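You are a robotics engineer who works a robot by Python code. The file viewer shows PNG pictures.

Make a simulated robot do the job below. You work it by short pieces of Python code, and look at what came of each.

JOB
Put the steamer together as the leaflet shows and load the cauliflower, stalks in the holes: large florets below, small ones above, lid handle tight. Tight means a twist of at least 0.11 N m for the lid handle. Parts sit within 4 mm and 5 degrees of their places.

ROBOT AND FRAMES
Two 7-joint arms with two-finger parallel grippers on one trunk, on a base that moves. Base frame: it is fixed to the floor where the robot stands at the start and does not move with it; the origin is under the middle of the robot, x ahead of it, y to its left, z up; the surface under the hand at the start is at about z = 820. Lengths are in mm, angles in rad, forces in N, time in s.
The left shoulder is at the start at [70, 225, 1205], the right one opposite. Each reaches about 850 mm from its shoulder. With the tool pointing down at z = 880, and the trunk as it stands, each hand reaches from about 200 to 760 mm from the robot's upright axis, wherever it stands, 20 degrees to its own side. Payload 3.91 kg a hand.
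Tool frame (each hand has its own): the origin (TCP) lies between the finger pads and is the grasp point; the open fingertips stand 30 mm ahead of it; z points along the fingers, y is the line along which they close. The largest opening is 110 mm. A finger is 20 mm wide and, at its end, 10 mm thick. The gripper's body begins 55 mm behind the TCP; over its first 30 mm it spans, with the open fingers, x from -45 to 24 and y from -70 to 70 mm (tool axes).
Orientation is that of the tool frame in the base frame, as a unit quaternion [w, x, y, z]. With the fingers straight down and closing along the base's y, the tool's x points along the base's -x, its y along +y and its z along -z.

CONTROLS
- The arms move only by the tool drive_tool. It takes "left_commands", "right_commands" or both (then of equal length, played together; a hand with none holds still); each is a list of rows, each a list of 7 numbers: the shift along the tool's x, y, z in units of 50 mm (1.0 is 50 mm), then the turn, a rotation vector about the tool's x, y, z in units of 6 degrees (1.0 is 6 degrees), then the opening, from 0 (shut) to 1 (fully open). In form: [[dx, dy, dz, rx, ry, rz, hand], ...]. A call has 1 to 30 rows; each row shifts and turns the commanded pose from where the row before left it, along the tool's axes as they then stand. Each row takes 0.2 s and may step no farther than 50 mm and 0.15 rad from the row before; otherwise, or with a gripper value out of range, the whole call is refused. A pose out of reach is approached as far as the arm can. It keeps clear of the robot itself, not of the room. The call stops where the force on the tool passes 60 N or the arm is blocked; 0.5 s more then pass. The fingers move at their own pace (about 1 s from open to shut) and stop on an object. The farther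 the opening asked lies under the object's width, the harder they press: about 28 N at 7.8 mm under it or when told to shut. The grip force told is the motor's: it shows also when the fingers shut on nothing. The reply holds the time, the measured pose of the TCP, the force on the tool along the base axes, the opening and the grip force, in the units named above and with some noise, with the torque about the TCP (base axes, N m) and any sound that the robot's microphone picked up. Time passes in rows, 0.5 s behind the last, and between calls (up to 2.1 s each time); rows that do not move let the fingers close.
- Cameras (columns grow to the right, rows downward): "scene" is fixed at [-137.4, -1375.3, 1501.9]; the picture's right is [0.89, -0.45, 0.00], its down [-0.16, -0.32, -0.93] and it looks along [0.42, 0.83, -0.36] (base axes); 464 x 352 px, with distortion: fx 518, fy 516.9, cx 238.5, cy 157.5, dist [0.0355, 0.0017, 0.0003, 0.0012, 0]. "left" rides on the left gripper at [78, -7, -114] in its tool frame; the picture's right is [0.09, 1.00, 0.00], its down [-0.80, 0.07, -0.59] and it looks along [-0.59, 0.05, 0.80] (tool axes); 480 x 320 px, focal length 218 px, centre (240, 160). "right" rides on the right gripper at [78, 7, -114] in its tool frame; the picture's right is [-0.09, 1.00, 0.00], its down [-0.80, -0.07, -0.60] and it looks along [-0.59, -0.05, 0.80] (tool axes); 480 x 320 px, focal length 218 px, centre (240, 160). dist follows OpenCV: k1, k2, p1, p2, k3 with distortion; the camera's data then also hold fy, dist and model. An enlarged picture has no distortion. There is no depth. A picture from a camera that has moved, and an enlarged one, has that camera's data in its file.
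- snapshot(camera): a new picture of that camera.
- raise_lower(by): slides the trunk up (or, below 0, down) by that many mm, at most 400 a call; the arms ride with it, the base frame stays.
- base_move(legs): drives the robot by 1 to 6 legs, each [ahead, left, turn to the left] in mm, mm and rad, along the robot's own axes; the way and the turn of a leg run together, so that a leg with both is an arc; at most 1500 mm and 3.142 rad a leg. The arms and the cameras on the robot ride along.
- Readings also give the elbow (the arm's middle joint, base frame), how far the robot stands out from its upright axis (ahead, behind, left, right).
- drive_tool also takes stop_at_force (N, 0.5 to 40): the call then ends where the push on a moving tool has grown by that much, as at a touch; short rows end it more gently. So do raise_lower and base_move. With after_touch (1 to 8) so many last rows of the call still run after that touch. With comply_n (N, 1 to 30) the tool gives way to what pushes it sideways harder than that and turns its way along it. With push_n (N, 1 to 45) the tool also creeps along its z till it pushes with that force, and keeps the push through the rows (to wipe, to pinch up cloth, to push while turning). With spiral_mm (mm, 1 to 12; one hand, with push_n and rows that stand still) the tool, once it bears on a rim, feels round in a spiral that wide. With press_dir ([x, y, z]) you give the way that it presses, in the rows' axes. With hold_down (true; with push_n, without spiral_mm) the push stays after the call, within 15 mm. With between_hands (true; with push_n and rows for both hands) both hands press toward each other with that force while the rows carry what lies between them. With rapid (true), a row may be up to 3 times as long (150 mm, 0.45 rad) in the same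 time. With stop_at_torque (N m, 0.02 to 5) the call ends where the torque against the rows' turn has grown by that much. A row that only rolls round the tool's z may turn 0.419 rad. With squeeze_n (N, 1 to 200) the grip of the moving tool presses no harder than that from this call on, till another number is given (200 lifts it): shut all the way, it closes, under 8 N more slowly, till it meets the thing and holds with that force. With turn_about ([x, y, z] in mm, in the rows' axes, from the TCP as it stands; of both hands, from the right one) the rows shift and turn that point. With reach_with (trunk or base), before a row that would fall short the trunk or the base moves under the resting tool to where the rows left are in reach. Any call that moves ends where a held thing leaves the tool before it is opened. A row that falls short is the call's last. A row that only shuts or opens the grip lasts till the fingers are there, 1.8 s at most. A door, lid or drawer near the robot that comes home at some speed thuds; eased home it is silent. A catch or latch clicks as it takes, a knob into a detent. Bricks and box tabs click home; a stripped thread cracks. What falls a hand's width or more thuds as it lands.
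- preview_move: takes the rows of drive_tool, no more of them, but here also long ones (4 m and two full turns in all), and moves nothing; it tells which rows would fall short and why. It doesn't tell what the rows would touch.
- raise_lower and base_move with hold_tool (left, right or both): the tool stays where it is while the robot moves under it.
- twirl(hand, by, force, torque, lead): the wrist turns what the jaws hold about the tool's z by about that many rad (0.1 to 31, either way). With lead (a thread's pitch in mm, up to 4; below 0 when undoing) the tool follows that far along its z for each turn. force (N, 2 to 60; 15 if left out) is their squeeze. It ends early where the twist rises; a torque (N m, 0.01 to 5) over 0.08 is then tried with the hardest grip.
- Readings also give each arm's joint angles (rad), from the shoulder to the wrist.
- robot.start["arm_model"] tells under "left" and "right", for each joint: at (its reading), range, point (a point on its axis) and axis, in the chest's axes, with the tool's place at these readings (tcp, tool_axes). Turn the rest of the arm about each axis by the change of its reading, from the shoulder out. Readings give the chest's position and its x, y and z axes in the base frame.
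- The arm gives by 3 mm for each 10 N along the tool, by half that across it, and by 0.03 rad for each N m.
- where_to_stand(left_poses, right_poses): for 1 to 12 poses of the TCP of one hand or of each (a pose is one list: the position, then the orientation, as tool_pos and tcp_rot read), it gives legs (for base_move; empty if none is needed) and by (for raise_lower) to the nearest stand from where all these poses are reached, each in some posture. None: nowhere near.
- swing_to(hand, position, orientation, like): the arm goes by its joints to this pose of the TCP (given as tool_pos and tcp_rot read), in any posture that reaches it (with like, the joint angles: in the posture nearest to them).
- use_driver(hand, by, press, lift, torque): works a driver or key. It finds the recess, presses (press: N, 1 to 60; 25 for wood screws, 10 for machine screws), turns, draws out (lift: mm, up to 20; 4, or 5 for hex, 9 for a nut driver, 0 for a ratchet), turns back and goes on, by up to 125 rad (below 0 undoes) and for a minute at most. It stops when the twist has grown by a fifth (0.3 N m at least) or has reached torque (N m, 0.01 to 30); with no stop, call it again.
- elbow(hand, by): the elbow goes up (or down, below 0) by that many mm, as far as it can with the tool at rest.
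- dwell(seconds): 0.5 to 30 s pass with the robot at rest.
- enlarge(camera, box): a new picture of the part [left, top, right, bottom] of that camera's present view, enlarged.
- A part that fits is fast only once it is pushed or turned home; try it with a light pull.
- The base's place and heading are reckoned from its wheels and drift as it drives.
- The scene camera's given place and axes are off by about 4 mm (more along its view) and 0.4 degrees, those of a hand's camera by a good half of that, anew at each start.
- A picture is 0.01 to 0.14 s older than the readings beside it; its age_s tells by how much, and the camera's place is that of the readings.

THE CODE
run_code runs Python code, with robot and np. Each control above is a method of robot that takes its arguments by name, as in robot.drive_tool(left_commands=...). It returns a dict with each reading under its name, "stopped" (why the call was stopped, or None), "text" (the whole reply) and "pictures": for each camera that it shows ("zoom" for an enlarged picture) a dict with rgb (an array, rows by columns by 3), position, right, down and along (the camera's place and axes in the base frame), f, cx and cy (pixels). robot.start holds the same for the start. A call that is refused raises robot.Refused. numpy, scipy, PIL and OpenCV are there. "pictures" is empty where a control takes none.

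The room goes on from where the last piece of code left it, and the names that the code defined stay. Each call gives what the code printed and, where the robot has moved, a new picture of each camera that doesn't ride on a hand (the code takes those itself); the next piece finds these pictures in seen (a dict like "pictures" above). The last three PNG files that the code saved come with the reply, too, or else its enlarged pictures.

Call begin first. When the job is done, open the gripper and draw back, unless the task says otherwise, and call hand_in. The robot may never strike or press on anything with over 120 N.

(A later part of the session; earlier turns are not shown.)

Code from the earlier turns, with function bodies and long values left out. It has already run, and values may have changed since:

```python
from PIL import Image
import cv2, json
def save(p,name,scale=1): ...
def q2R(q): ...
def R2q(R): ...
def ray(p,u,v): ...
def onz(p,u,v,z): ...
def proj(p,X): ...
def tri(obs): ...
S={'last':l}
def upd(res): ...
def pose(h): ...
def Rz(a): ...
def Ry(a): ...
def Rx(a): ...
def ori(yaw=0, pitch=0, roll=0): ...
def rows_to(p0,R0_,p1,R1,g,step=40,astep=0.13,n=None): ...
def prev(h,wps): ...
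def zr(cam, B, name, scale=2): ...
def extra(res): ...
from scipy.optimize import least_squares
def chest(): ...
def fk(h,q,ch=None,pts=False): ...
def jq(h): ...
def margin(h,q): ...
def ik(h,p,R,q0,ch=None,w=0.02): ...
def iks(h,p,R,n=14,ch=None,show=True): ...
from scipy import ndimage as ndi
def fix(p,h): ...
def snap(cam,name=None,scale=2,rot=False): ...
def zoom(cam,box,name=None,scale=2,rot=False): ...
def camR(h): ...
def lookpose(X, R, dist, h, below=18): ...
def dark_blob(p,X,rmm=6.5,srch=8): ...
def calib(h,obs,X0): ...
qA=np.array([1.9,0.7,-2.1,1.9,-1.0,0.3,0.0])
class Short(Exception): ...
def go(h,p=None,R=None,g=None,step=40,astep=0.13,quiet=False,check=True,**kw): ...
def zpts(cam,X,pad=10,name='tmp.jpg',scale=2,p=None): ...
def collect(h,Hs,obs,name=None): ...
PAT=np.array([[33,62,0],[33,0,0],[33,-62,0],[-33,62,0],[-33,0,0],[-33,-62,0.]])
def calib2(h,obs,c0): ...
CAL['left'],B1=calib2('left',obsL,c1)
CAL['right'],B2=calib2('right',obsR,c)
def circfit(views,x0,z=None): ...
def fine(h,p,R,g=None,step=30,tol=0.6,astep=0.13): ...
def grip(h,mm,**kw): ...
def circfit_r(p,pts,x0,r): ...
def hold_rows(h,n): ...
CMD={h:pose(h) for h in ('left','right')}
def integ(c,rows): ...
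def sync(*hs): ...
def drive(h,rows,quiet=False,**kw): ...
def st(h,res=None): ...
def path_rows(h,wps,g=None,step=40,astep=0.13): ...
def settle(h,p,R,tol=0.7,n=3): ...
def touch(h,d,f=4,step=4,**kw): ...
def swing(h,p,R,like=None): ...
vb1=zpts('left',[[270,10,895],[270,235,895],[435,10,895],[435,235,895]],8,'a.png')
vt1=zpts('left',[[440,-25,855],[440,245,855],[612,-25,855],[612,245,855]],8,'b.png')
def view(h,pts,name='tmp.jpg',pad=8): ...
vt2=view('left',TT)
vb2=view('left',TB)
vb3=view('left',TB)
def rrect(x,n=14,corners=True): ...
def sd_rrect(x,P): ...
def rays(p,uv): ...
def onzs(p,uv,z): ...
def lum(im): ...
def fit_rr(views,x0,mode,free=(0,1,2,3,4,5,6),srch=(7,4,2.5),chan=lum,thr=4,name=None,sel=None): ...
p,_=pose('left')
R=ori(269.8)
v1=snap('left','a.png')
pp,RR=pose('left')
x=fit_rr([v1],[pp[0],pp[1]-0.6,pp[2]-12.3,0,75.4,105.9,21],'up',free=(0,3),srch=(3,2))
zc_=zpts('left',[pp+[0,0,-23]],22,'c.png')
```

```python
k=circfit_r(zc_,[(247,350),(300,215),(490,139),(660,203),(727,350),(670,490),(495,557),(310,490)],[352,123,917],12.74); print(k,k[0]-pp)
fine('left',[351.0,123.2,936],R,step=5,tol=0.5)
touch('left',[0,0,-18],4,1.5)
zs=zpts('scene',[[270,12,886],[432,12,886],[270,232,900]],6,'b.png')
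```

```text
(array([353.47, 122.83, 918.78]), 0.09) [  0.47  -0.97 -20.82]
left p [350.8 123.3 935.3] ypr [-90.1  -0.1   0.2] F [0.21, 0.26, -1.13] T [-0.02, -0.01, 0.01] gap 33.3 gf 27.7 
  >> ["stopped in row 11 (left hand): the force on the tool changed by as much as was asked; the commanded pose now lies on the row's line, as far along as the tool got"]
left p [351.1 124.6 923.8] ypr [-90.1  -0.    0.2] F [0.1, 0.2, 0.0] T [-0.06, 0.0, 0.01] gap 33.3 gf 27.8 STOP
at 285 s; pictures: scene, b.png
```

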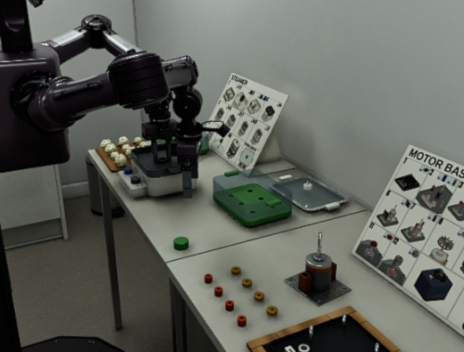

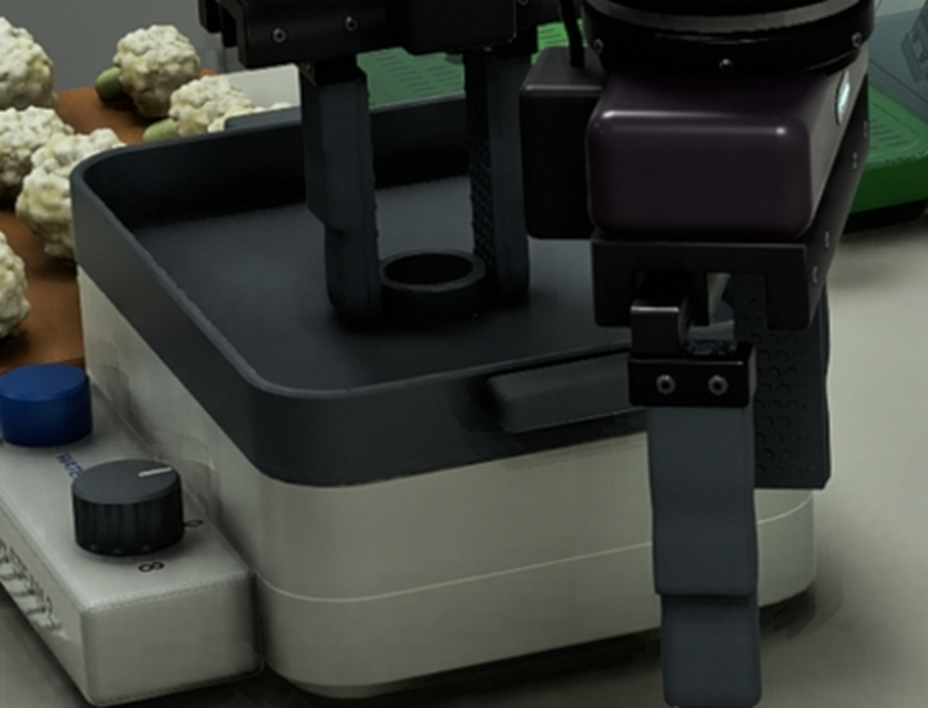

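```python
drive('left',hold_rows('left',5),push_n=8)
grip('left',55); sync('left')
p,_=pose('left'); go('left',[p[0],p[1],1070],R,step=25,g=55/110,quiet=True)
go('left',[351,150,1090],R,g=1.0,quiet=True)
vb4=view('left',[[270,10,911],[270,235,911],[435,10,911],[435,235,911]])
go('left',[335,123,1080],ori(180,-8),quiet=True)
vb5=view('left',[[270,10,911],[270,235,911],[435,10,911],[435,235,911]])
x=fit_rr([vb4,vb5],[351,123,911.5,0,75.4,105.9,21],'up',free=(0,1,2,3))
go('left',[490,400,1060],ori(180,-5),quiet=True)
k1=view('left',[[436,265,900],[436,535,900],[595,265,900],[595,535,900]],'a.png')
sync('right'); go('right',[490,-177,1060],ori(180,-5),quiet=True)
k2=view('right',[[436,-312,900],[436,-42,900],[595,-312,900],[595,-42,900]],'b.png')
```

```text
left p [351.1 124.9 923.7] ypr [-90.1  -0.    0.2] F [1.05, 0.23, 6.05] T [-0.02, 0.09, -0.01] gap 33.3 gf 28.0 
left p [351.3 124.5 924.3] ypr [-90.1  -0.1   0.1] F [0.28, 0.02, -0.72] T [0.0, 0.0, 0.01] gap 55.3 gf 0.1 
rr [353.3  122.32 916.28   0.11  75.4  105.9   21.  ] n [51, 58] med 0.93
at 299 s; pictures: scene, a.png, b.png
```

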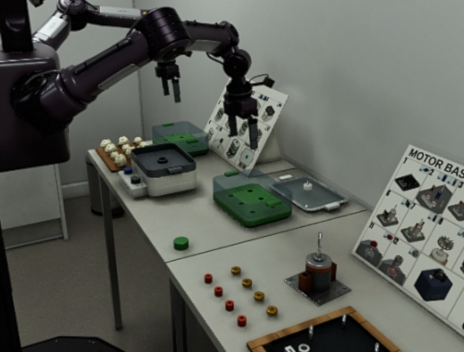

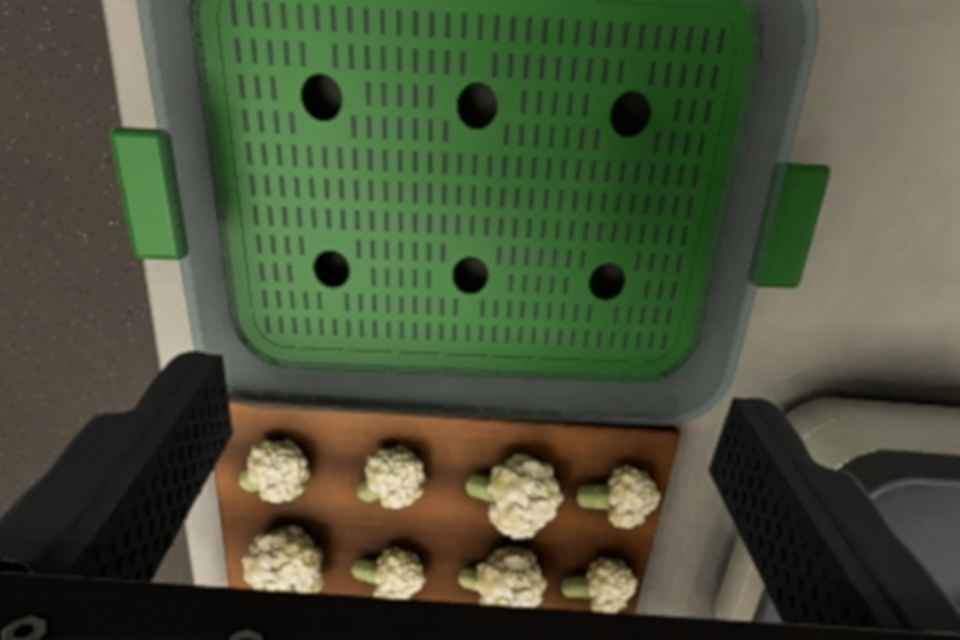

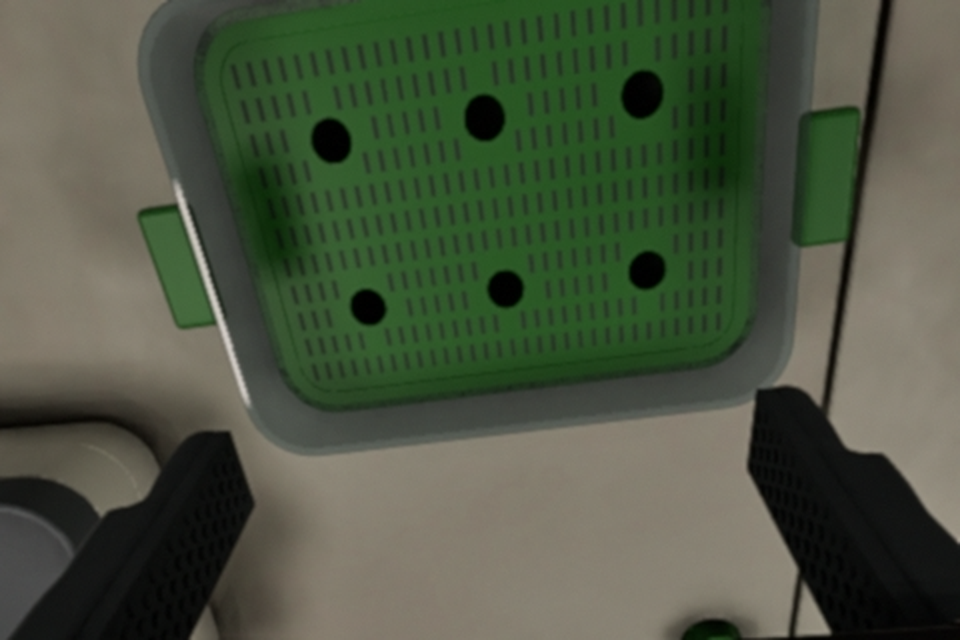

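```python
def rimz(p,pts,B):
    s=least_squares(lambda y: sd_rrect([B[0],B[1],y[0],B[3],80,110,24],onzs(p,np.array(pts)/2,y[0])),[900.]); return s.x,s.fun
print(rimz(k1,[(140,20),(188,330),(400,409),(600,419),(742,335),(800,110)],B1))
print(rimz(k2,[(152,130),(243,395),(400,447),(700,408),(797,300),(818,30)],B2))
for p,pts in [(k1,[(112,130),(135,258),(830,166),(798,287)]),(k2,[(138,211),(178,328),(860,108),(846,240)])]:
    print([onz(p,u/2,v/2,896) for u,v in pts])
x=fit_rr([vb4,vb5],[351,123,911.5,0,75.4,105.9,21],'up',free=(0,1,2,3),name='a.png')
zs=zpts('scene',[[270,12,886],[432,12,886],[270,232,900]],6,'b.png')
```

```text
(array([888.91]), array([ 0.27,  1.5 , -2.18, -1.1 ,  0.38,  1.34]))
(array([892.46]), array([ 0.85, -0.32, -0.05, -1.39,  0.38,  0.72]))
[array([532.62, 524.01, 896.  ]), array([491.24, 523.07, 896.  ]), array([542.82, 277.36, 896.  ]), array([501.51, 275.17, 896.  ])]
[array([532.63, -52.57, 896.  ]), array([491.15, -53.54, 896.  ]), array([ 541.97, -301.21,  896.  ]), array([ 500.84, -302.81,  896.  ])]
rr [353.3  122.32 916.28   0.11  75.4  105.9   21.  ] n [51, 58] med 0.93
at 299 s; pictures: a.png, b.png
```

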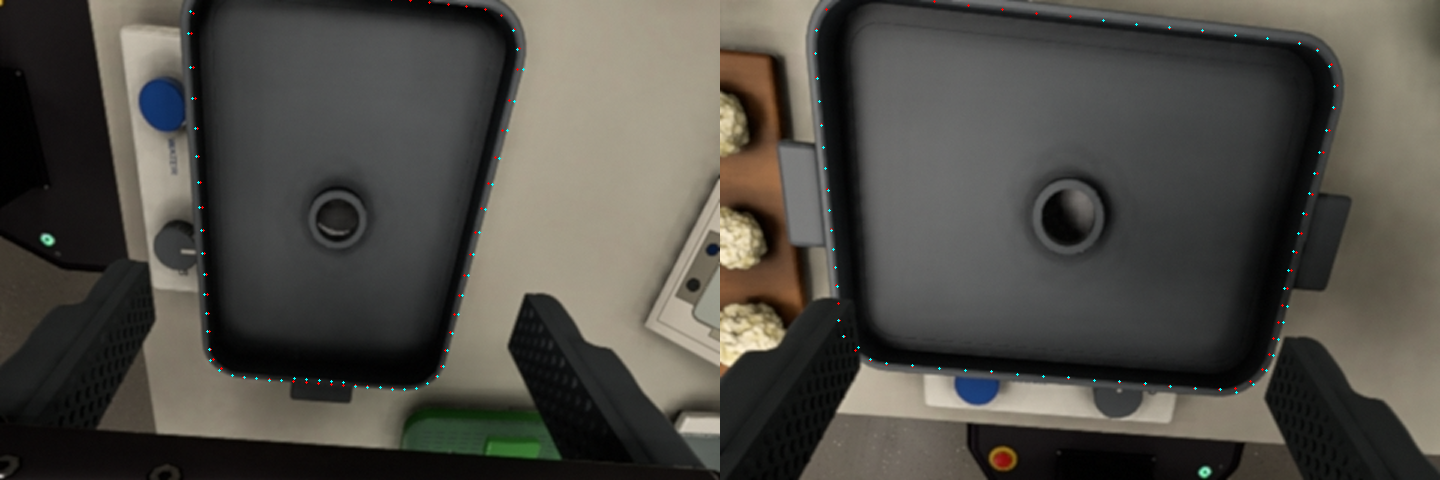

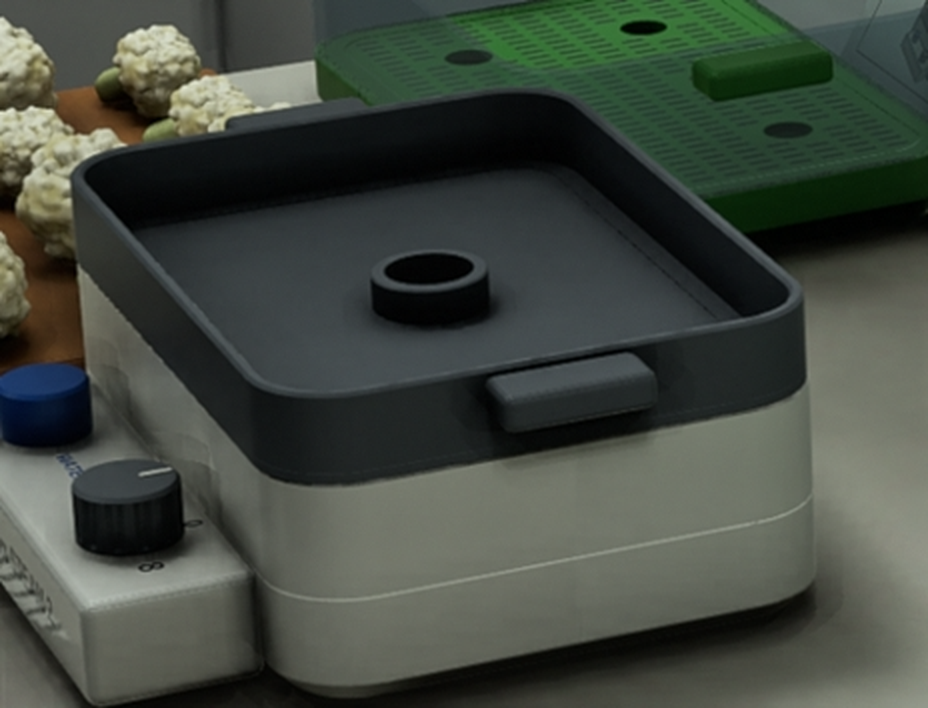

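```python
for v in (vb4,vb5): fit_rr([v],[351,123,911.5,0,75.4,105.9,21],'up',free=(0,1,2,3))
for v in (vt1,vt2): fit_rr([v],[530,110,853.5,0,75.4,105.9,21],'up',free=(0,1,2,3))
for v in (vb1,vb2,vb3): fit_rr([v],[351.6,123,886.4,0,77.7,108,22],'ridge',free=(0,1,2,3))
for v in (vb4,vb5,vt1,vt2,vb1,vb2,vb3): print(v['position'],v['age_s'],v['f'])
```

```text
rr [353.43 126.56 922.24  -0.16  75.4  105.9   21.  ] n [50] med 0.26
rr [353.18 122.81 914.96   0.11  75.4  105.9   21.  ] n [58] med 0.26
rr [530.03 109.92 853.86   0.33  75.4  105.9   21.  ] n [48] med 0.02
rr [529.81 109.85 853.84   0.34  75.4  105.9   21.  ] n [50] med 0.23
rr [351.97 122.6  886.15   0.11  77.7  108.    22.  ] n [49] med 0.25
rr [351.47 122.61 886.4    0.08  77.7  108.    22.  ] n [51] med 0.24
rr [351.56 123.37 886.3    0.13  77.7  108.    22.  ] n [58] med 0.24
[ 341.75  226.45 1198.35] 0.046 346.9
[ 395.47  132.23 1197.73] 0.03 398.3
[ 550.18  120.53 1142.13] 0.051 352.7
[ 491.88  205.06 1150.43] 0.021 286.2
[ 379.58  135.32 1170.32] 0.024 363.7
[ 340.78  227.55 1191.23] 0.049 354.5
[ 269.6   133.63 1171.82] 0.047 375.5
at 299 s; pictures: none, as the robot has not moved
```

```python
go('right',[400,-300,1060],ori(150),quiet=True)
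R=ori(272.3)
W=B1[:3]+Rz(B1[3])@np.array([-78.3,0,0]); print(W)
go('left',[W[0],W[1],945],R,g=30/110,quiet=True)
fine('left',[W[0],W[1],935],R,step=10)
p=snap('left','a.png')
print(proj(p,[[W[0],W[1],891],[W[0],W[1],844]])*2)
```

```text
[437.19 397.07 842.24]
left p [436.2 396.7 934.9] ypr [-87.6  -0.2   0.3] F [-0.46, 0.22, 0.08] T [-0.03, -0.04, -0.01] gap 29.6 gf 0.0 
[[481.17 242.72]
 [479.77 198.22]]
at 309 s; pictures: scene, a.png
```

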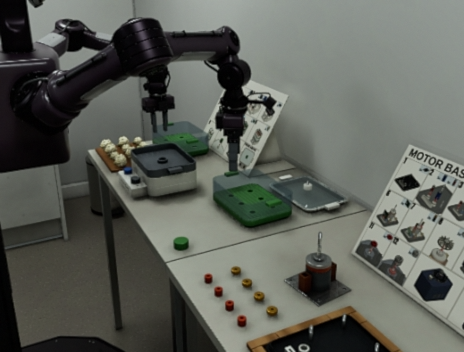

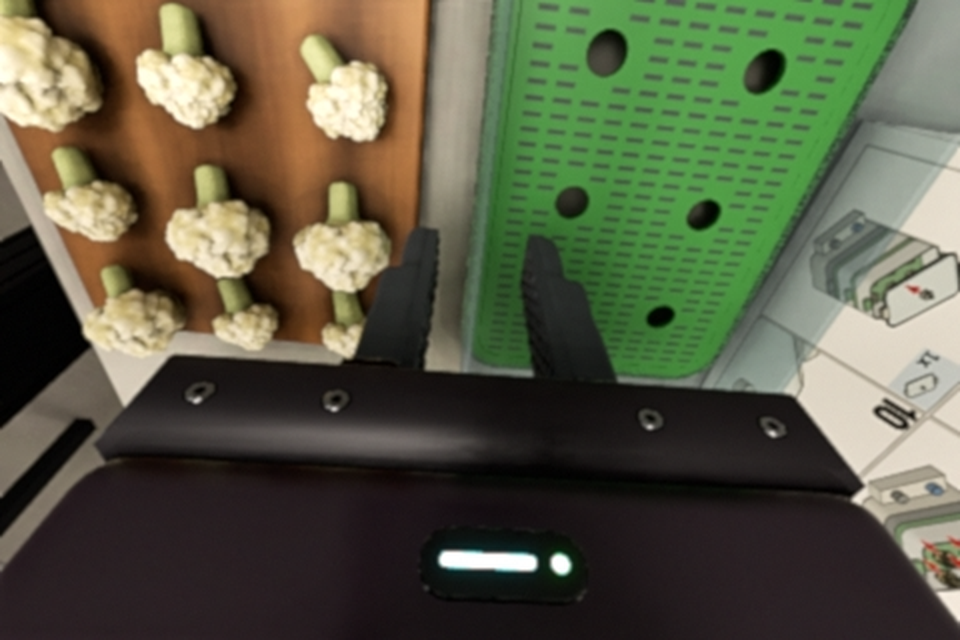

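```python
zz=zpts('left',[[W[0],W[1]+30,891],[W[0],W[1]-10,891]],20,'a.png')
def basket_pose(p,x0,free6=False,rmm=6.5,srch=8):
    # x0: centre xyz and yaw
    X=np.array(x0[:3])+PAT@Rz(x0[3]).T; o=[]
    for i in range(6):
        uv=proj(p,X[i])
        if not(15<uv[0]<465 and 12<uv[1]<305): continue
        b=dark_blob(p,X[i],rmm,srch)
        if b is not None and 5.5<b[1]<11: o.append((i,b[0]))
    def f(x):
        Rm=Rz(x[3])@(Ry(x[4])@Rx(x[5]) if free6 else np.eye(3)); return np.concatenate([proj(p,x[:3]+Rm@PAT[i])-uv for i,uv in o])
    s=least_squares(f,np.array(list(x0[:4])+([0,0] if free6 else []),float),loss='soft_l1',f_scale=0.3)
    print('basket',s.x,'holes',[i for i,_ in o],'rms px',np.sqrt(np.mean(s.fun**2)).round(2)); return s.x
basket_pose(p,B1)
print(proj(zz,[[W[0],W[1],891],[W[0]-1.2,W[1]+30,891]])*2)
```

```text
basket [514.61 401.67 842.35   2.31] holes [0, 1, 2, 3, 4] rms px 0.1
[[463.13 417.4 ]
 [494.62 139.86]]
at 309 s; pictures: a.png
```

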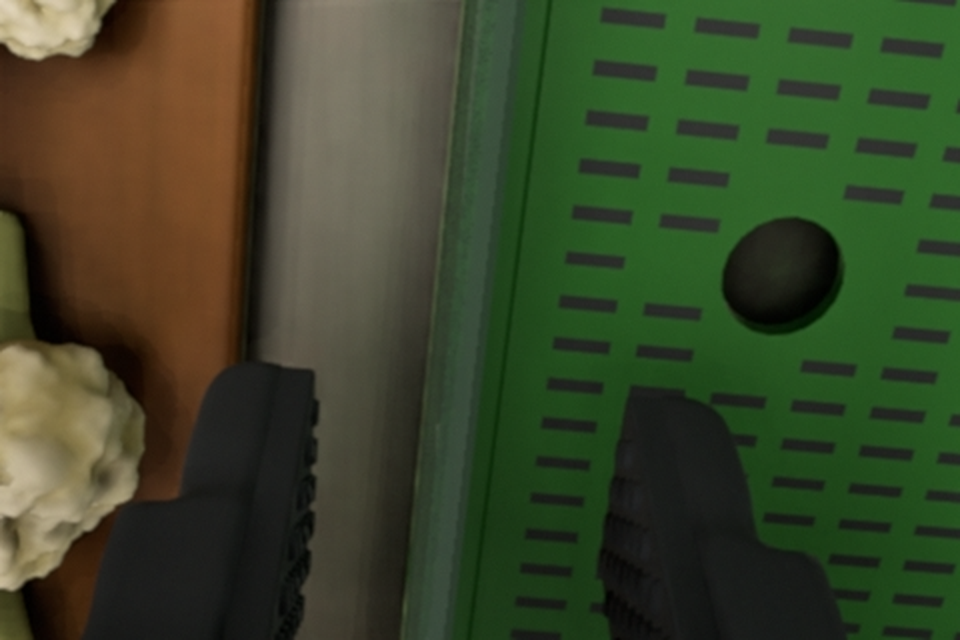

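```python
go('left',[436.6,398,890],R,step=10,quiet=True)
fine('left',[436.6,398,879],R,step=6)
grip('left',0)
def inhand(h,x):
    pp,RR=pose(h); Rm=Rz(x[3])@(Ry(x[4])@Rx(x[5]) if len(x)>4 else np.eye(3))
    return RR.T@(x[:3]-pp), RR.T@Rm
upd(robot.dwell(seconds=0.5)); p=snap('left'); x0=basket_pose(p,B1,True); print(inhand('left',x0)[0])
go('left',[436.6,398,899],R,step=5)
upd(robot.dwell(seconds=1)); st('left'); p=snap('left','a.png'); x1=basket_pose(p,B1+[0,0,18,0],True); print(inhand('left',x1)[0])
zs=zpts('scene',[[436,290,840],[595,290,840],[436,510,910]],6,'b.png')
```

```text
left p [436.6 399.4 878.7] ypr [-88.1   0.2   0.1] F [-0.41, -0.12, -0.07] T [0.0, 0.03, 0.01] gap 29.6 gf 0.1 
left p [436.5 399.3 878.8] ypr [-88.1   0.2   0.1] F [0.27, 0.08, 0.22] T [-0.03, 0.0, 0.02] gap 3.9 gf 28.2 
basket [514.41 400.69 842.57   2.28   0.17   0.18] holes [0, 1, 3, 4] rms px 0.04
[-1.1  77.87 36.34]
left p [436.1 398.  898.6] ypr [-87.9   0.1   0.1] F [-0.2, -0.2, -1.8] T [-0.03, 0.15, -0.03] gap 3.9 gf 28.2 
left p [435.9 397.9 897.7] ypr [-87.9   0.1   0.1] F [-0.12, 0.18, -1.89] T [0.0, 0.21, 0.04] gap 3.9 gf 28.0 
basket [513.42 401.06 864.37   1.53   1.51  -0.67] holes [0, 1, 3, 4] rms px 0.2
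[ 0.36 77.53 33.44]
at 318 s; pictures: scene, a.png, b.png
```

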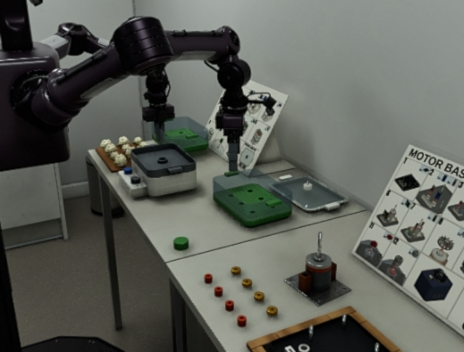

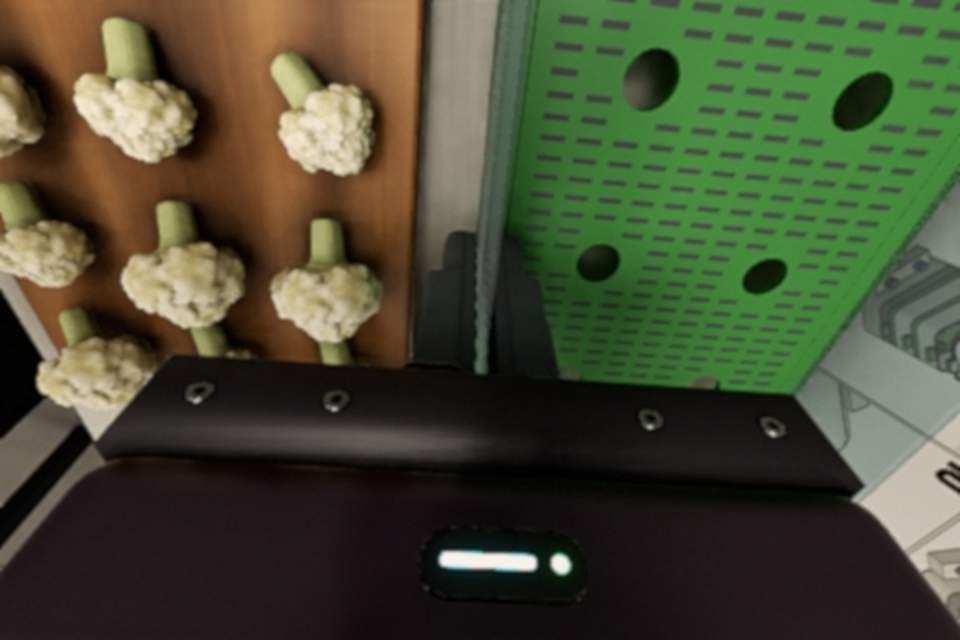

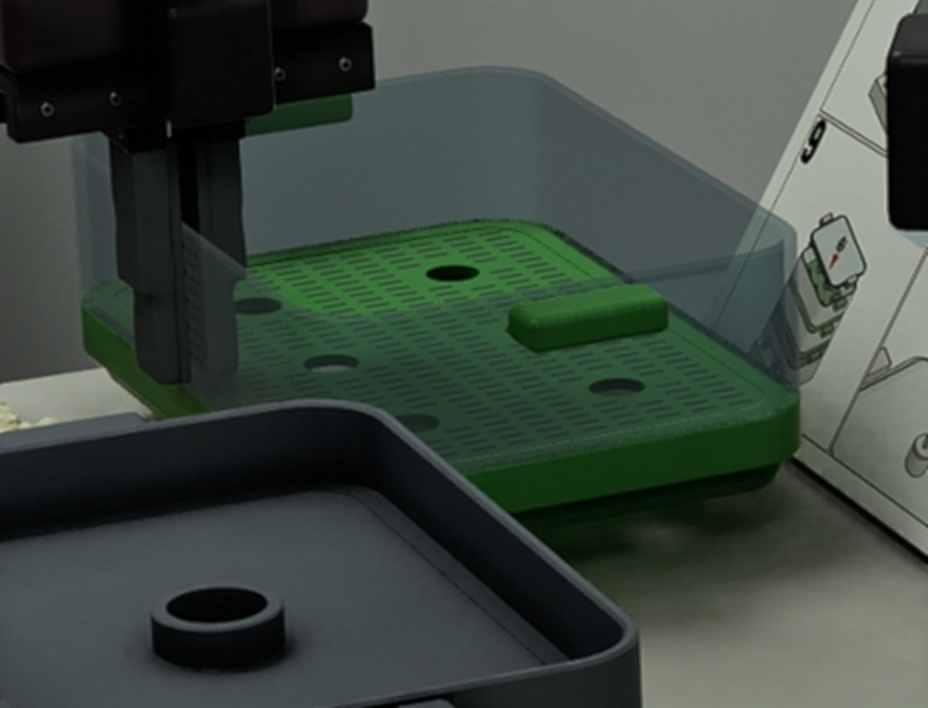

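```python
def grn(im): im=im.astype(float); return im[...,1]-(im[...,0]+im[...,2])/2
def hole_edges(p,X,Rm,r0=8.0,n=24):
    g=ndi.gaussian_filter(grn(p['rgb']),0.6); out=[]
    for th in np.linspace(0,2*np.pi,n,endpoint=False):
        d=Rm@np.array([np.cos(th),np.sin(th),0]); ts=np.arange(r0-4.5,r0+4.01,0.1); uv=proj(p,X+ts[:,None]*d)
        if uv.min()<2 or uv[:,0].max()>g.shape[1]-2 or uv[:,1].max()>g.shape[0]-2: continue
        v=ndi.map_coordinates(g,[uv[:,1]-.5,uv[:,0]-.5],order=1); k=np.arange(8,len(ts)-8); sc=v[k+8]-v[k-8]; j=sc.argmax()
        if sc[j]>10: out.append(uv[k[j]])
    return out
def basket_pose2(p,x0,free6=True,holes=range(6),prior=None):
    x=np.array(list(x0[:6])+[0,0][:6-len(x0[:6])]+[8.0],float)
    RM=lambda x: Rz(x[3])@Ry(x[4])@Rx(x[5])
    for it in range(3):
        o=[(i,np.array(hole_edges(p,x[:3]+RM(x)@PAT[i],RM(x)))) for i in holes]; o=[a for a in o if len(a[1])>=14]
        def f(x):
            Rm=RM(x); r=[]
            for i,uv in o:
                d=rays(p,uv); n=Rm[:,2]; P=p['position']+d*(((x[:3]-p['position'])@n)/(d@n))[:,None]
                r.append(np.linalg.norm(P-(x[:3]+Rm@PAT[i]),axis=1)-x[6])
            r.append(x[4:6]*(0.001 if free6 else 30)); return np.concatenate(r)
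        s=least_squares(f,x,loss='cauchy',f_scale=0.2); x=s.x
    print('basket',x,'holes',[i for i,_ in o],'med',np.median(np.abs(s.fun)).round(2)); return x[:6]
x1=basket_pose2(p,B1+[-1,0,19,0],holes=[0,1,3,4]); print(inhand('left',x1)[0])
zz=zpts('left',x1[:3]+PAT[[0,1,3,4]],18,'a.png')
x1=basket_pose2(zz,x1,holes=[0,1,3,4]); print(inhand('left',x1)[0])
```

```text
basket [514.07 400.29 862.68   2.5   -0.34   0.45   7.95] holes [0, 1, 3, 4] med 0.13
[-0.44 78.16 35.13]
basket [514.09 400.23 862.74   2.46  -0.44   0.3    8.24] holes [0, 1, 3, 4] med 0.06
[-0.49 78.17 35.07]
at 318 s; pictures: a.png
```

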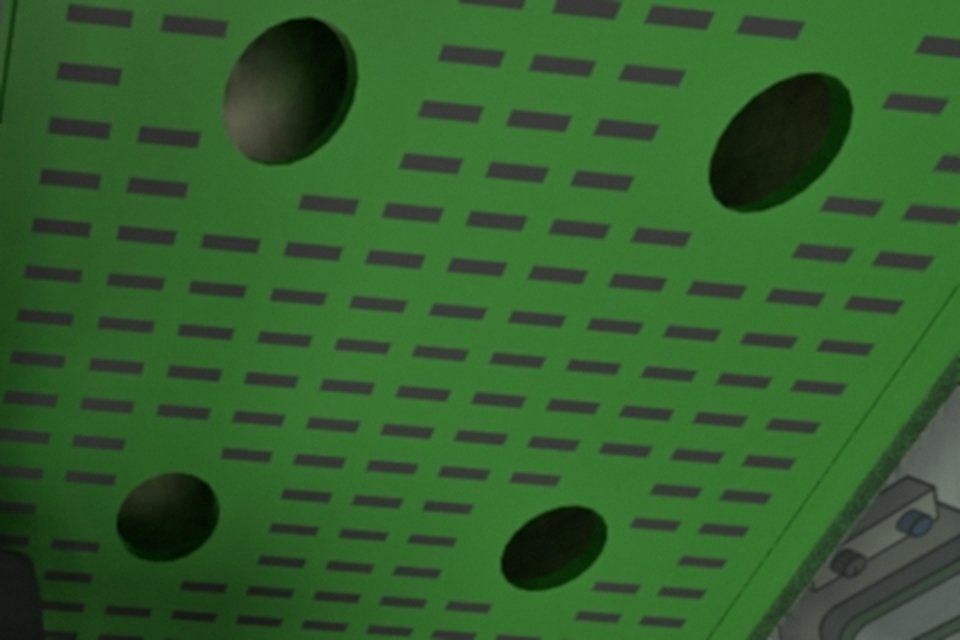

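```python
off,Rrel=inhand('left',x1)
go('left',[434,398,1005],R,step=18,quiet=True)
R=ori(270-0.3)
def tcp_for(C,R,off): return np.array(C)-R@off
T=tcp_for([351.8,123.2,943],R,off); print(T)
go('left',[T[0],T[1],1005],R,step=20,quiet=True)
fine('left',T,R,step=8)
pp,RR=pose('left'); g0=pp+RR@off
zz=zpts('left',g0+PAT[[0,1,3,4]],18,'a.png')
x1=basket_pose2(zz,list(g0)+[0],holes=[0,1,3,4]); print(inhand('left',x1)[0])
zs=zpts('scene',[[270,12,900],[432,12,900],[270,232,950]],6,'b.png')
```

```text
[273.63 124.1  978.07]
left p [273.9 123.7 977.7] ypr [-90.6  -0.2   0.2] F [0.09, 0.32, -2.12] T [0.01, 0.18, -0.01] gap 3.9 gf 28.5 
basket [352.3  122.41 940.02  -0.25  -0.49   0.62   8.19] holes [0, 1, 3, 4] med 0.09
[-0.56 78.25 38.01]
at 329 s; pictures: scene, a.png, b.png
```

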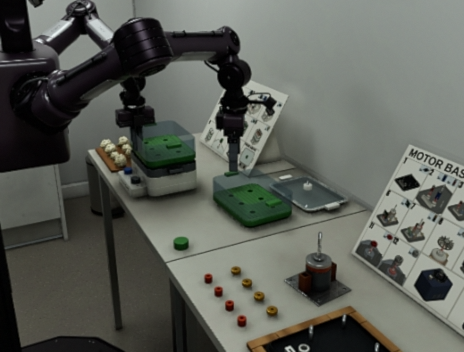

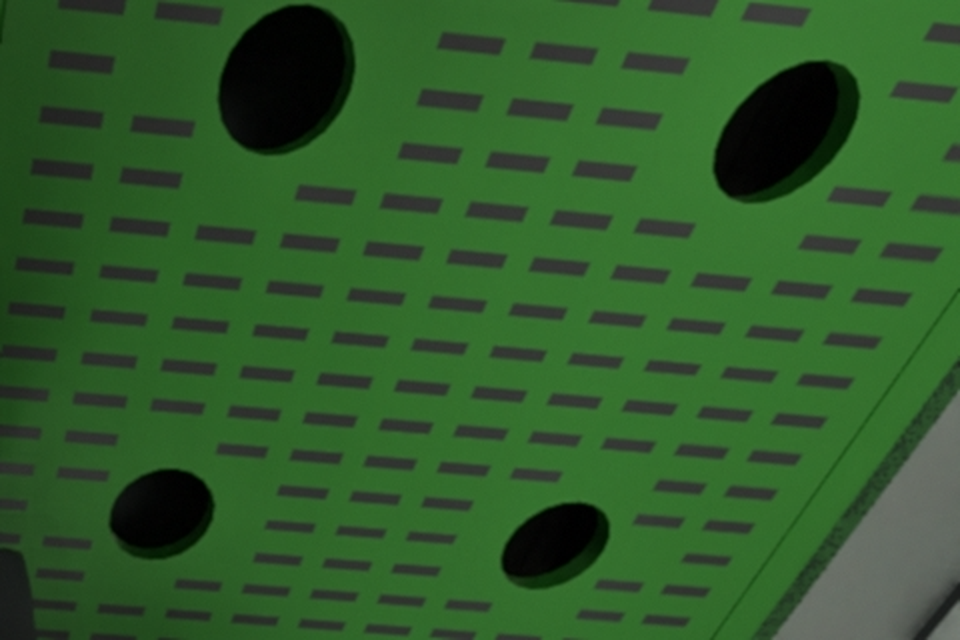

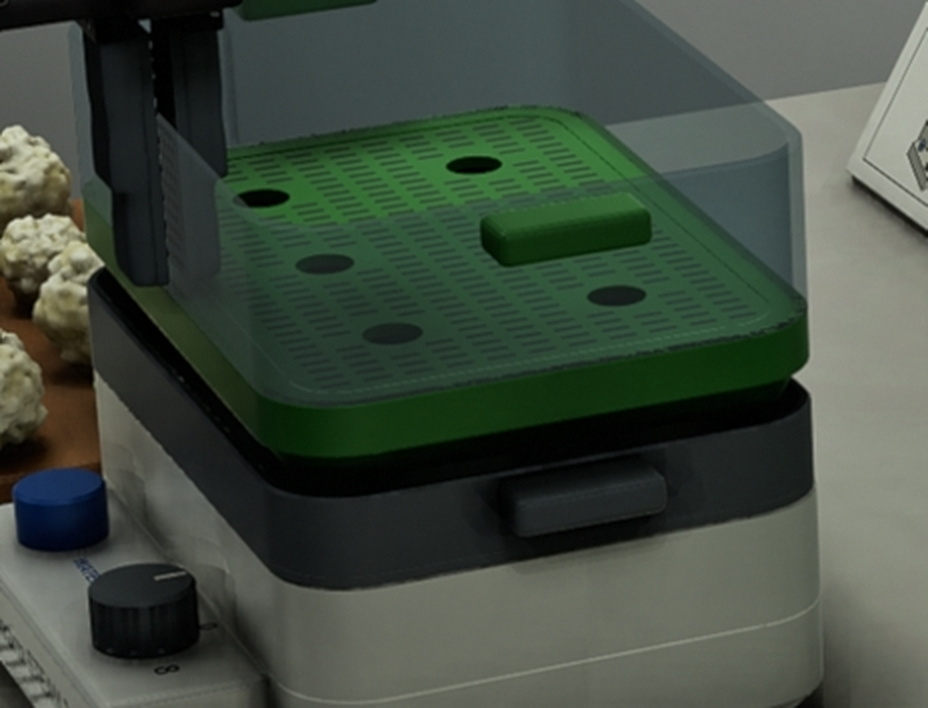

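```python
CMD['left']=(CMD['left'][0],CMD['left'][1])
touch('left',[0,0.3,-20],5,1.5)
pp,RR=pose('left'); g0=pp+RR@np.array([-0.5,78.2,38])
zz=zpts('left',g0+PAT[[0,1,3,4]],18)
x1=basket_pose2(zz,list(g0)+[0],holes=[0,1,3,4]); print(inhand('left',x1)[0])
zs=zpts('scene',[[270,12,900],[432,12,900],[270,232,950]],6,'b.png')
```

```text
>> ["stopped in row 12 (left hand): the force on the tool changed by as much as was asked; the commanded pose now lies on the row's line, as far along as the tool got"]
left p [273.4 123.6 965.8] ypr [-90.6   0.1   0.1] F [-0.6, -0.7, -0.7] T [-0.04, 0.11, -0.02] gap 3.9 gf 27.9 STOP
basket [351.43 120.71 928.56  -0.17  -0.39   0.31   8.18] holes [0, 1, 3, 4] med 0.08
[-2.07 78.   37.36]
at 332 s; pictures: scene, b.png
```

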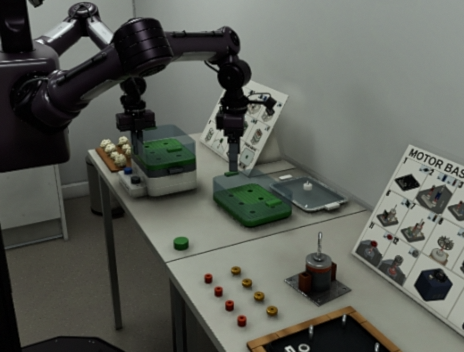

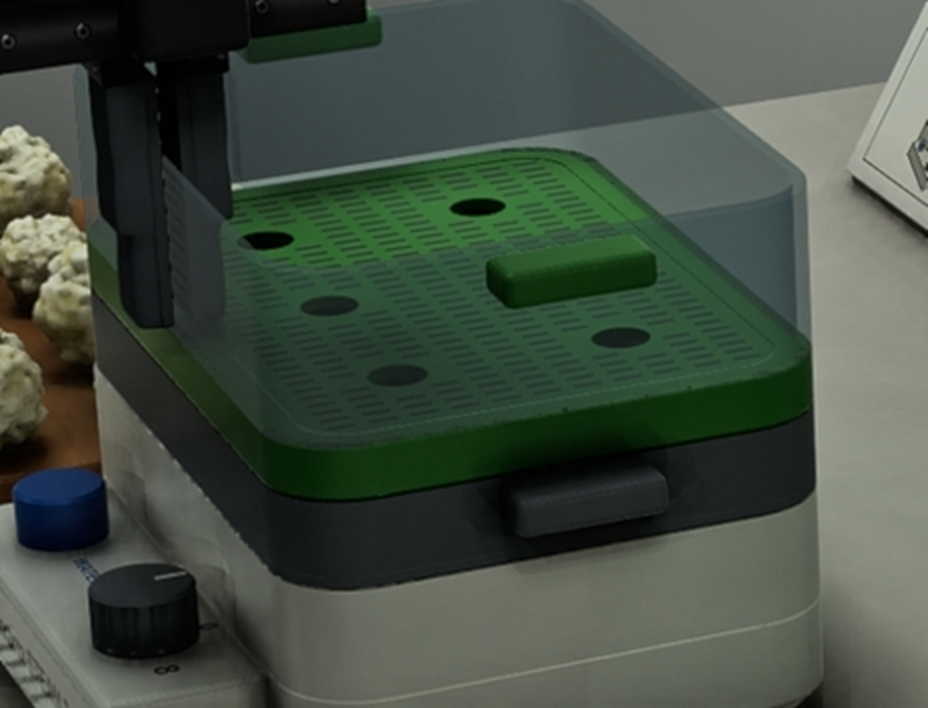

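```python
grip('left',26); sync('left')
p,R=pose('left'); go('left',[p[0],p[1],1050],R,step=20,quiet=True)
go('left',[351,135,1075],ori(270),g=1.0,quiet=True)
v=view('left',np.array([351.5,122,928])+PAT,'a.png',pad=15); xa=basket_pose2(v,[351.5,122,928,0],False)
go('left',[330,122,1075],ori(180,-3),quiet=True)
v=view('left',np.array([351.5,122,928])+PAT,pad=15); xb=basket_pose2(v,[351.5,122,928,0],False)
go('left',[300,405,1010],ori(180,-10),quiet=True)
BD=[[225,283,850],[225,530,850],[405,283,850],[405,530,850]]
f1=view('left',BD,'b.png',pad=4)
```

```text
left p [271.9 124.1 965.8] ypr [-90.6  -0.    0. ] F [0.13, -0.17, -0.11] T [0.04, 0.01, -0.01] gap 25.5 gf 0.0 
basket [352.76 121.29 927.92  -0.17  -0.     0.     7.97] holes [0, 1, 2, 3, 4, 5] med 0.13
basket [352.16 122.71 927.15  -0.19  -0.    -0.     8.1 ] holes [0, 1, 2, 3, 4, 5] med 0.09
  >> ['left hand out of reach, approached as far as the arm can: row 7 (row 7: joint 3, 5 at its end (1 is at the shoulder); short by 16.0 mm and 0.0 rad)']
left p [ 307.1  356.8 1018.1] ypr [179.9  -8.7  -0.2] F [0.0, -0.4, -0.9] T [0.04, -0.01, -0.01] gap 109.5 gf 0.1 
[ 2.74  1.34 -2.56  2.16 -1.47  0.16 -0.85]
Traceback (most recent call last):
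  File "code62", line 8, in <module>
    go('left',[300,405,1010],ori(180,-10),quiet=True)
    ~~^^^^^^^^^^^^^^^^^^^^^^^^^^^^^^^^^^^^^^^^^^^^^^^
  File "code19", line 6, in go
    st(h); print(jq(h)); raise Short()
                         ^^^^^^^^^^^^^
Short
at 341 s; pictures: scene, a.png
```

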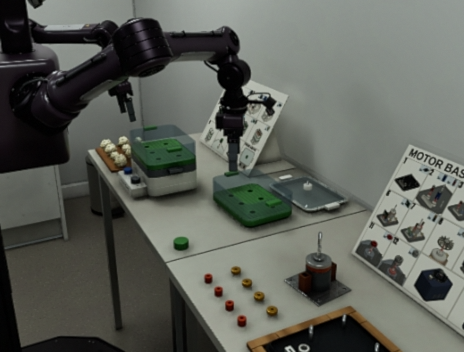

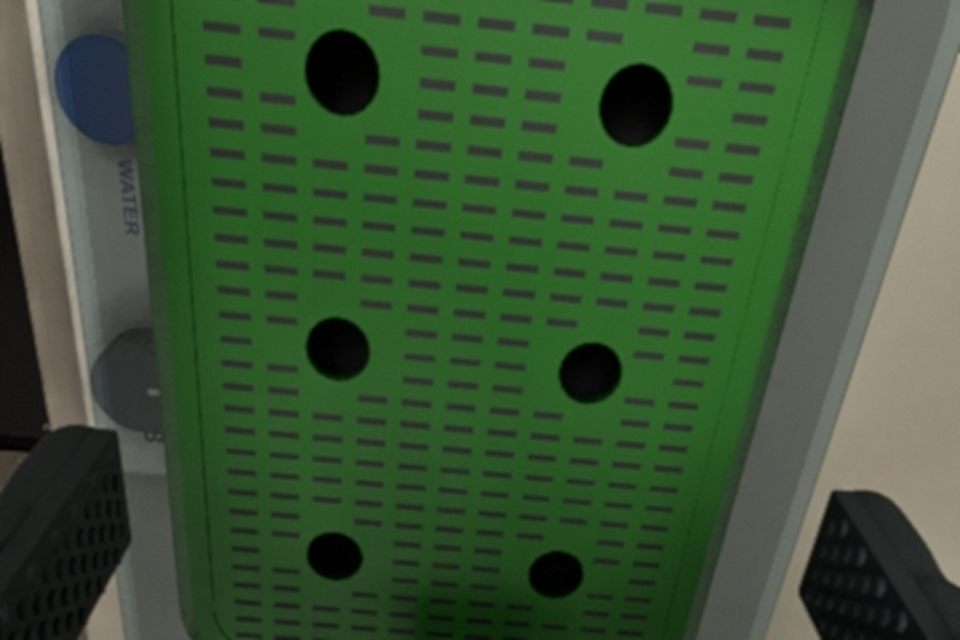

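```python
poses=[([255,308,870],ori(270)),([255,494,870],ori(270)),([378,494,870],ori(270)),([255,494,990],ori(270)),([378,308,1100],ori(270)),([560,400,860],ori(180)),([545,400,850],ori(180,-55)),([500,400,1050],ori(180,-20)),
       ([325,60,965],ori(225,15)),([391,60,1030],ori(225,15)),([391,60,1030],ori(180,15)),([391,184,1100],ori(225,15)),([325,184,1100],ori(270,15))]
for bx,by,zc in [(-90,0,1205),(-90,100,1205),(-90,100,1305),(-90,50,1305),(-90,0,1305),(-50,100,1305),(-50,50,1305),(-50,50,1350),(-90,150,1305)]:
    s=''
    for p,R in poses:
        q,e=ik('left',p,R,qA,(np.array([bx,by,zc]),np.eye(3)))
        s+=(' %.2f/%d'%(margin('left',q).min(),margin('left',q).argmin()+1) if e<0.1 else ' --    ')
    print(bx,by,zc,s)
```

```text
-90 0 1205  0.21/5 0.33/5 0.25/5 --     0.08/5 --     0.79/3 0.27/5 0.47/5 0.40/3 0.28/3 0.22/3 0.28/5
-90 100 1205  0.28/4 0.14/5 0.27/5 --     0.21/5 0.28/3 0.90/4 0.31/5 0.53/3 0.46/3 0.25/2 0.34/3 0.43/5
-90 100 1305  0.41/5 0.44/5 0.43/5 0.07/5 0.27/5 --     0.87/3 0.41/5 0.51/5 0.48/5 0.26/2 0.40/3 0.44/4
-90 50 1305  0.42/5 0.45/5 0.43/5 0.32/5 0.22/5 --     0.77/3 0.41/5 0.50/5 0.46/3 0.34/3 0.36/3 0.41/5
-90 0 1305  0.42/5 0.46/5 0.44/5 0.33/5 0.17/5 --     0.81/3 0.41/5 0.48/5 0.44/3 0.33/3 0.31/5 0.34/5
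-50 100 1305  0.38/4 0.47/5 0.43/5 0.29/4 0.26/5 0.41/5 0.79/3 0.38/5 0.52/5 0.51/5 0.34/2 0.42/3 0.30/4
-50 50 1305  0.39/4 0.50/5 0.43/5 0.40/4 0.20/5 0.42/5 0.73/3 0.38/5 0.51/5 0.49/3 0.39/3 0.37/5 0.26/4
-50 50 1350  0.50/5 0.61/5 0.52/5 0.39/5 0.23/5 0.22/3 0.74/3 0.45/5 0.51/5 0.49/5 0.39/3 0.39/5 0.29/4
-90 150 1305  0.41/5 0.43/5 0.43/5 0.12/5 0.32/5 0.00/3 0.70/3 0.41/5 0.42/2 0.34/2 0.09/2 0.43/3 0.50/4
at 341 s; pictures: none, as the robot has not moved
```

```python
upd(robot.raise_lower(by=130)); upd(robot.base_move(legs=[[40,60,0]])); upd(robot.dwell(seconds=0.5)); sync()
print(S['last']['robot x, y, heading'],S['last']['chest position']); st('left'); st('right')
BD=[[225,283,850],[225,530,850],[405,283,850],[405,530,850]]
go('left',[310,405,1020],ori(180,-12),quiet=True)
f1=view('left',BD,'a.png',pad=2)
go('left',[316,420,1040],ori(270,-5),quiet=True)
f2=view('left',BD,'b.png',pad=2)
go('left',[330,405,1010],ori(345,0),quiet=True)
f3=view('left',BD,'c.png',pad=2)
```

```text
[-50.6, 59.1, -0.001] [-46.5, 60.6, 1334.7]
left p [ 350.   416.7 1149.4] ypr [179.9  -8.9  -0.1] F [0.08, -0.09, -0.17] T [-0.04, 0.0, 0.0] gap 109.5 gf 0.0 
right p [ 441.4 -236.4 1189.6] ypr [149.9   0.2   0.1] F [-0.13, 0.05, -0.49] T [-0.04, 0.04, -0.01] gap 110.1 gf 0.0
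at 354 s; pictures: scene, a.png, b.png, c.png
```

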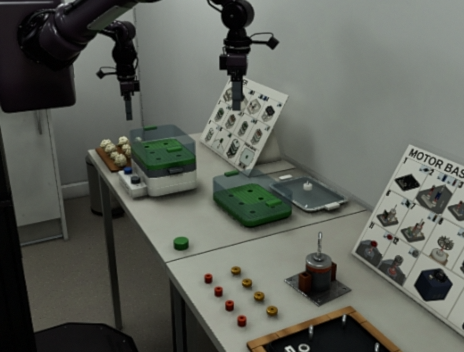

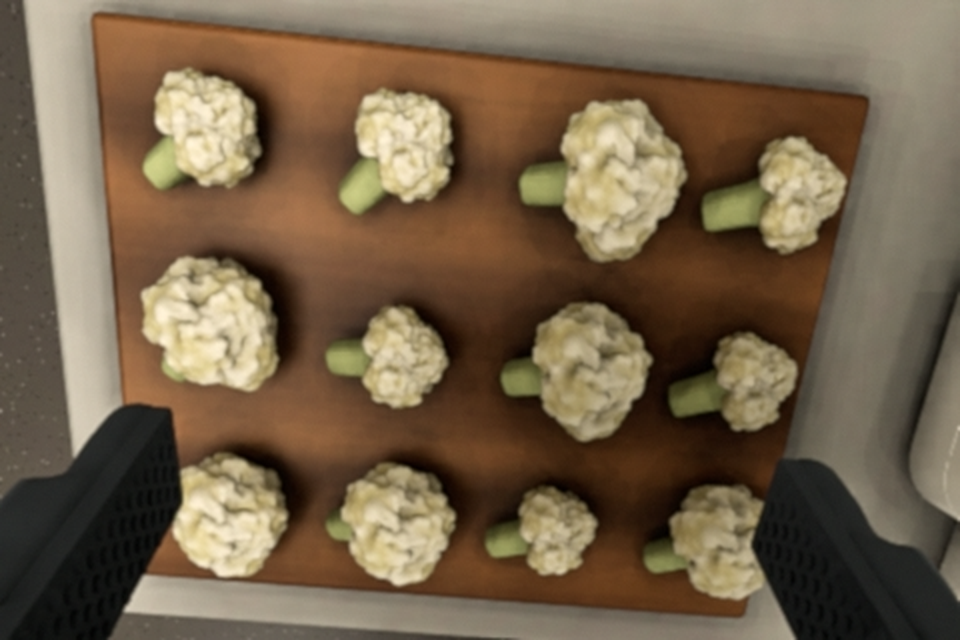

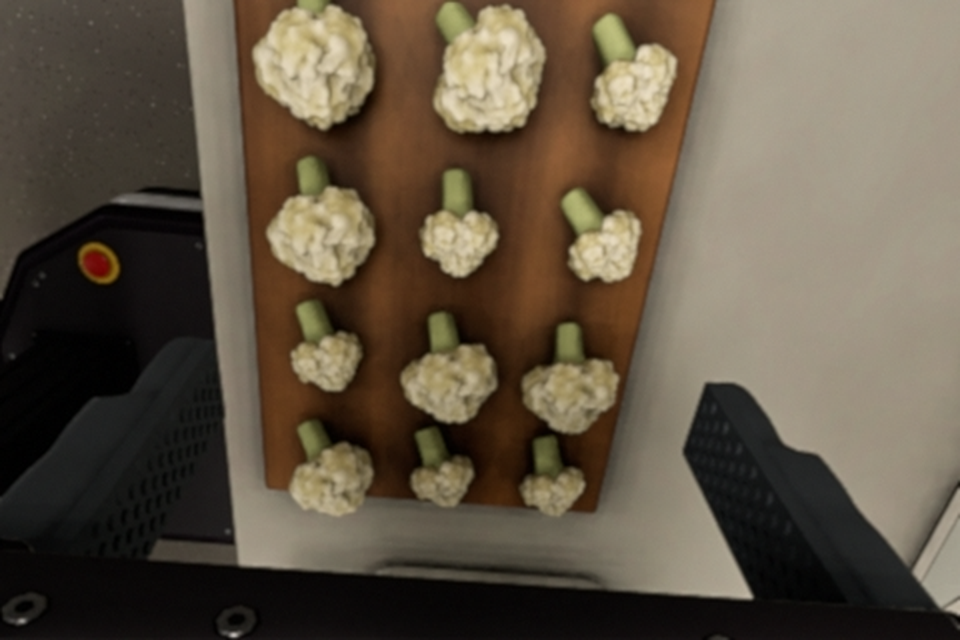

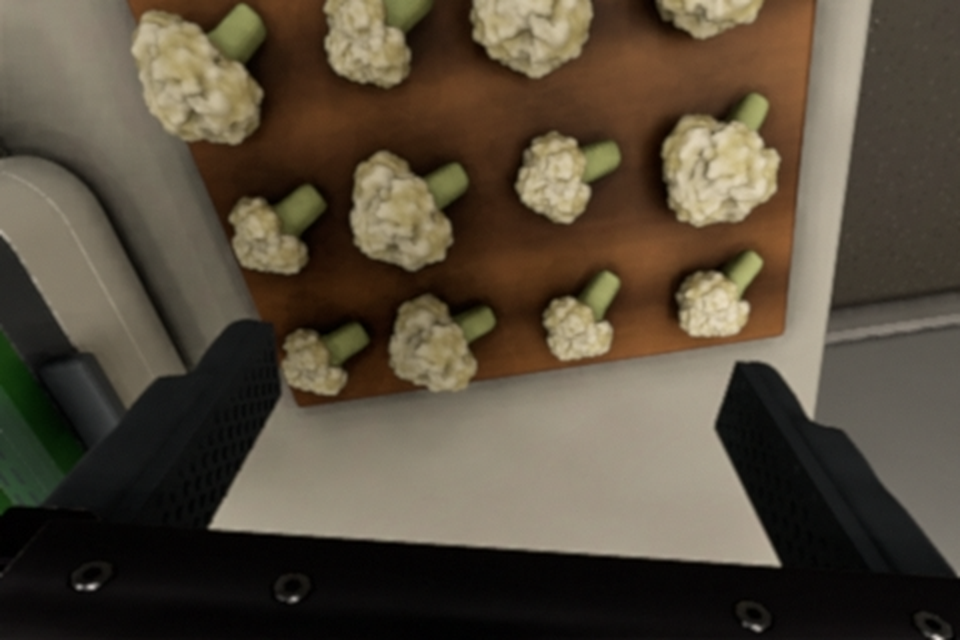

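```python
def masks(im):
    f=cv2.GaussianBlur(im.astype(np.float32),(0,0),0.7); r,g,b=f[...,0],f[...,1],f[...,2]; s=r+g+b+1
    gr=(g-r)/s*3; gb=(g-b)/s*3
    stalk=(gr>0.035)&(gb>0.22)&(s>60)
    head=(gr>-0.17)&(gr<=0.035)&(s>150)&(gb>0.12)
    return stalk,head,gr,gb
ims=[]
for p in (f1,f2,f3):
    a,b,gr,gb=masks(p['rgb']); o=p['rgb'].copy()//2; o[a]=(0,255,0); o[b]=(255,255,255); ims.append(o)
Image.fromarray(np.hstack(ims)).save('a.png')
a,b,gr,gb=masks(f1['rgb'])
for n,(u,v) in dict(stalk=(545,185),head=(620,170),head2=(610,130),board=(480,280),table=(700,30),table2=(860,400)).items(): print(n,f1['rgb'][v//2,u//2],gr[v//2,u//2].round(3),gb[v//2,u//2].round(3))
```

```text
stalk [164 166 101] 0.013 0.454
head [230 216 181] -0.065 0.172
head2 [233 218 186] -0.068 0.153
board [101  65  40] -0.519 0.363
table [150 138 120] -0.087 0.131
table2 [119 111  94] -0.079 0.153
at 354 s; pictures: a.png
```

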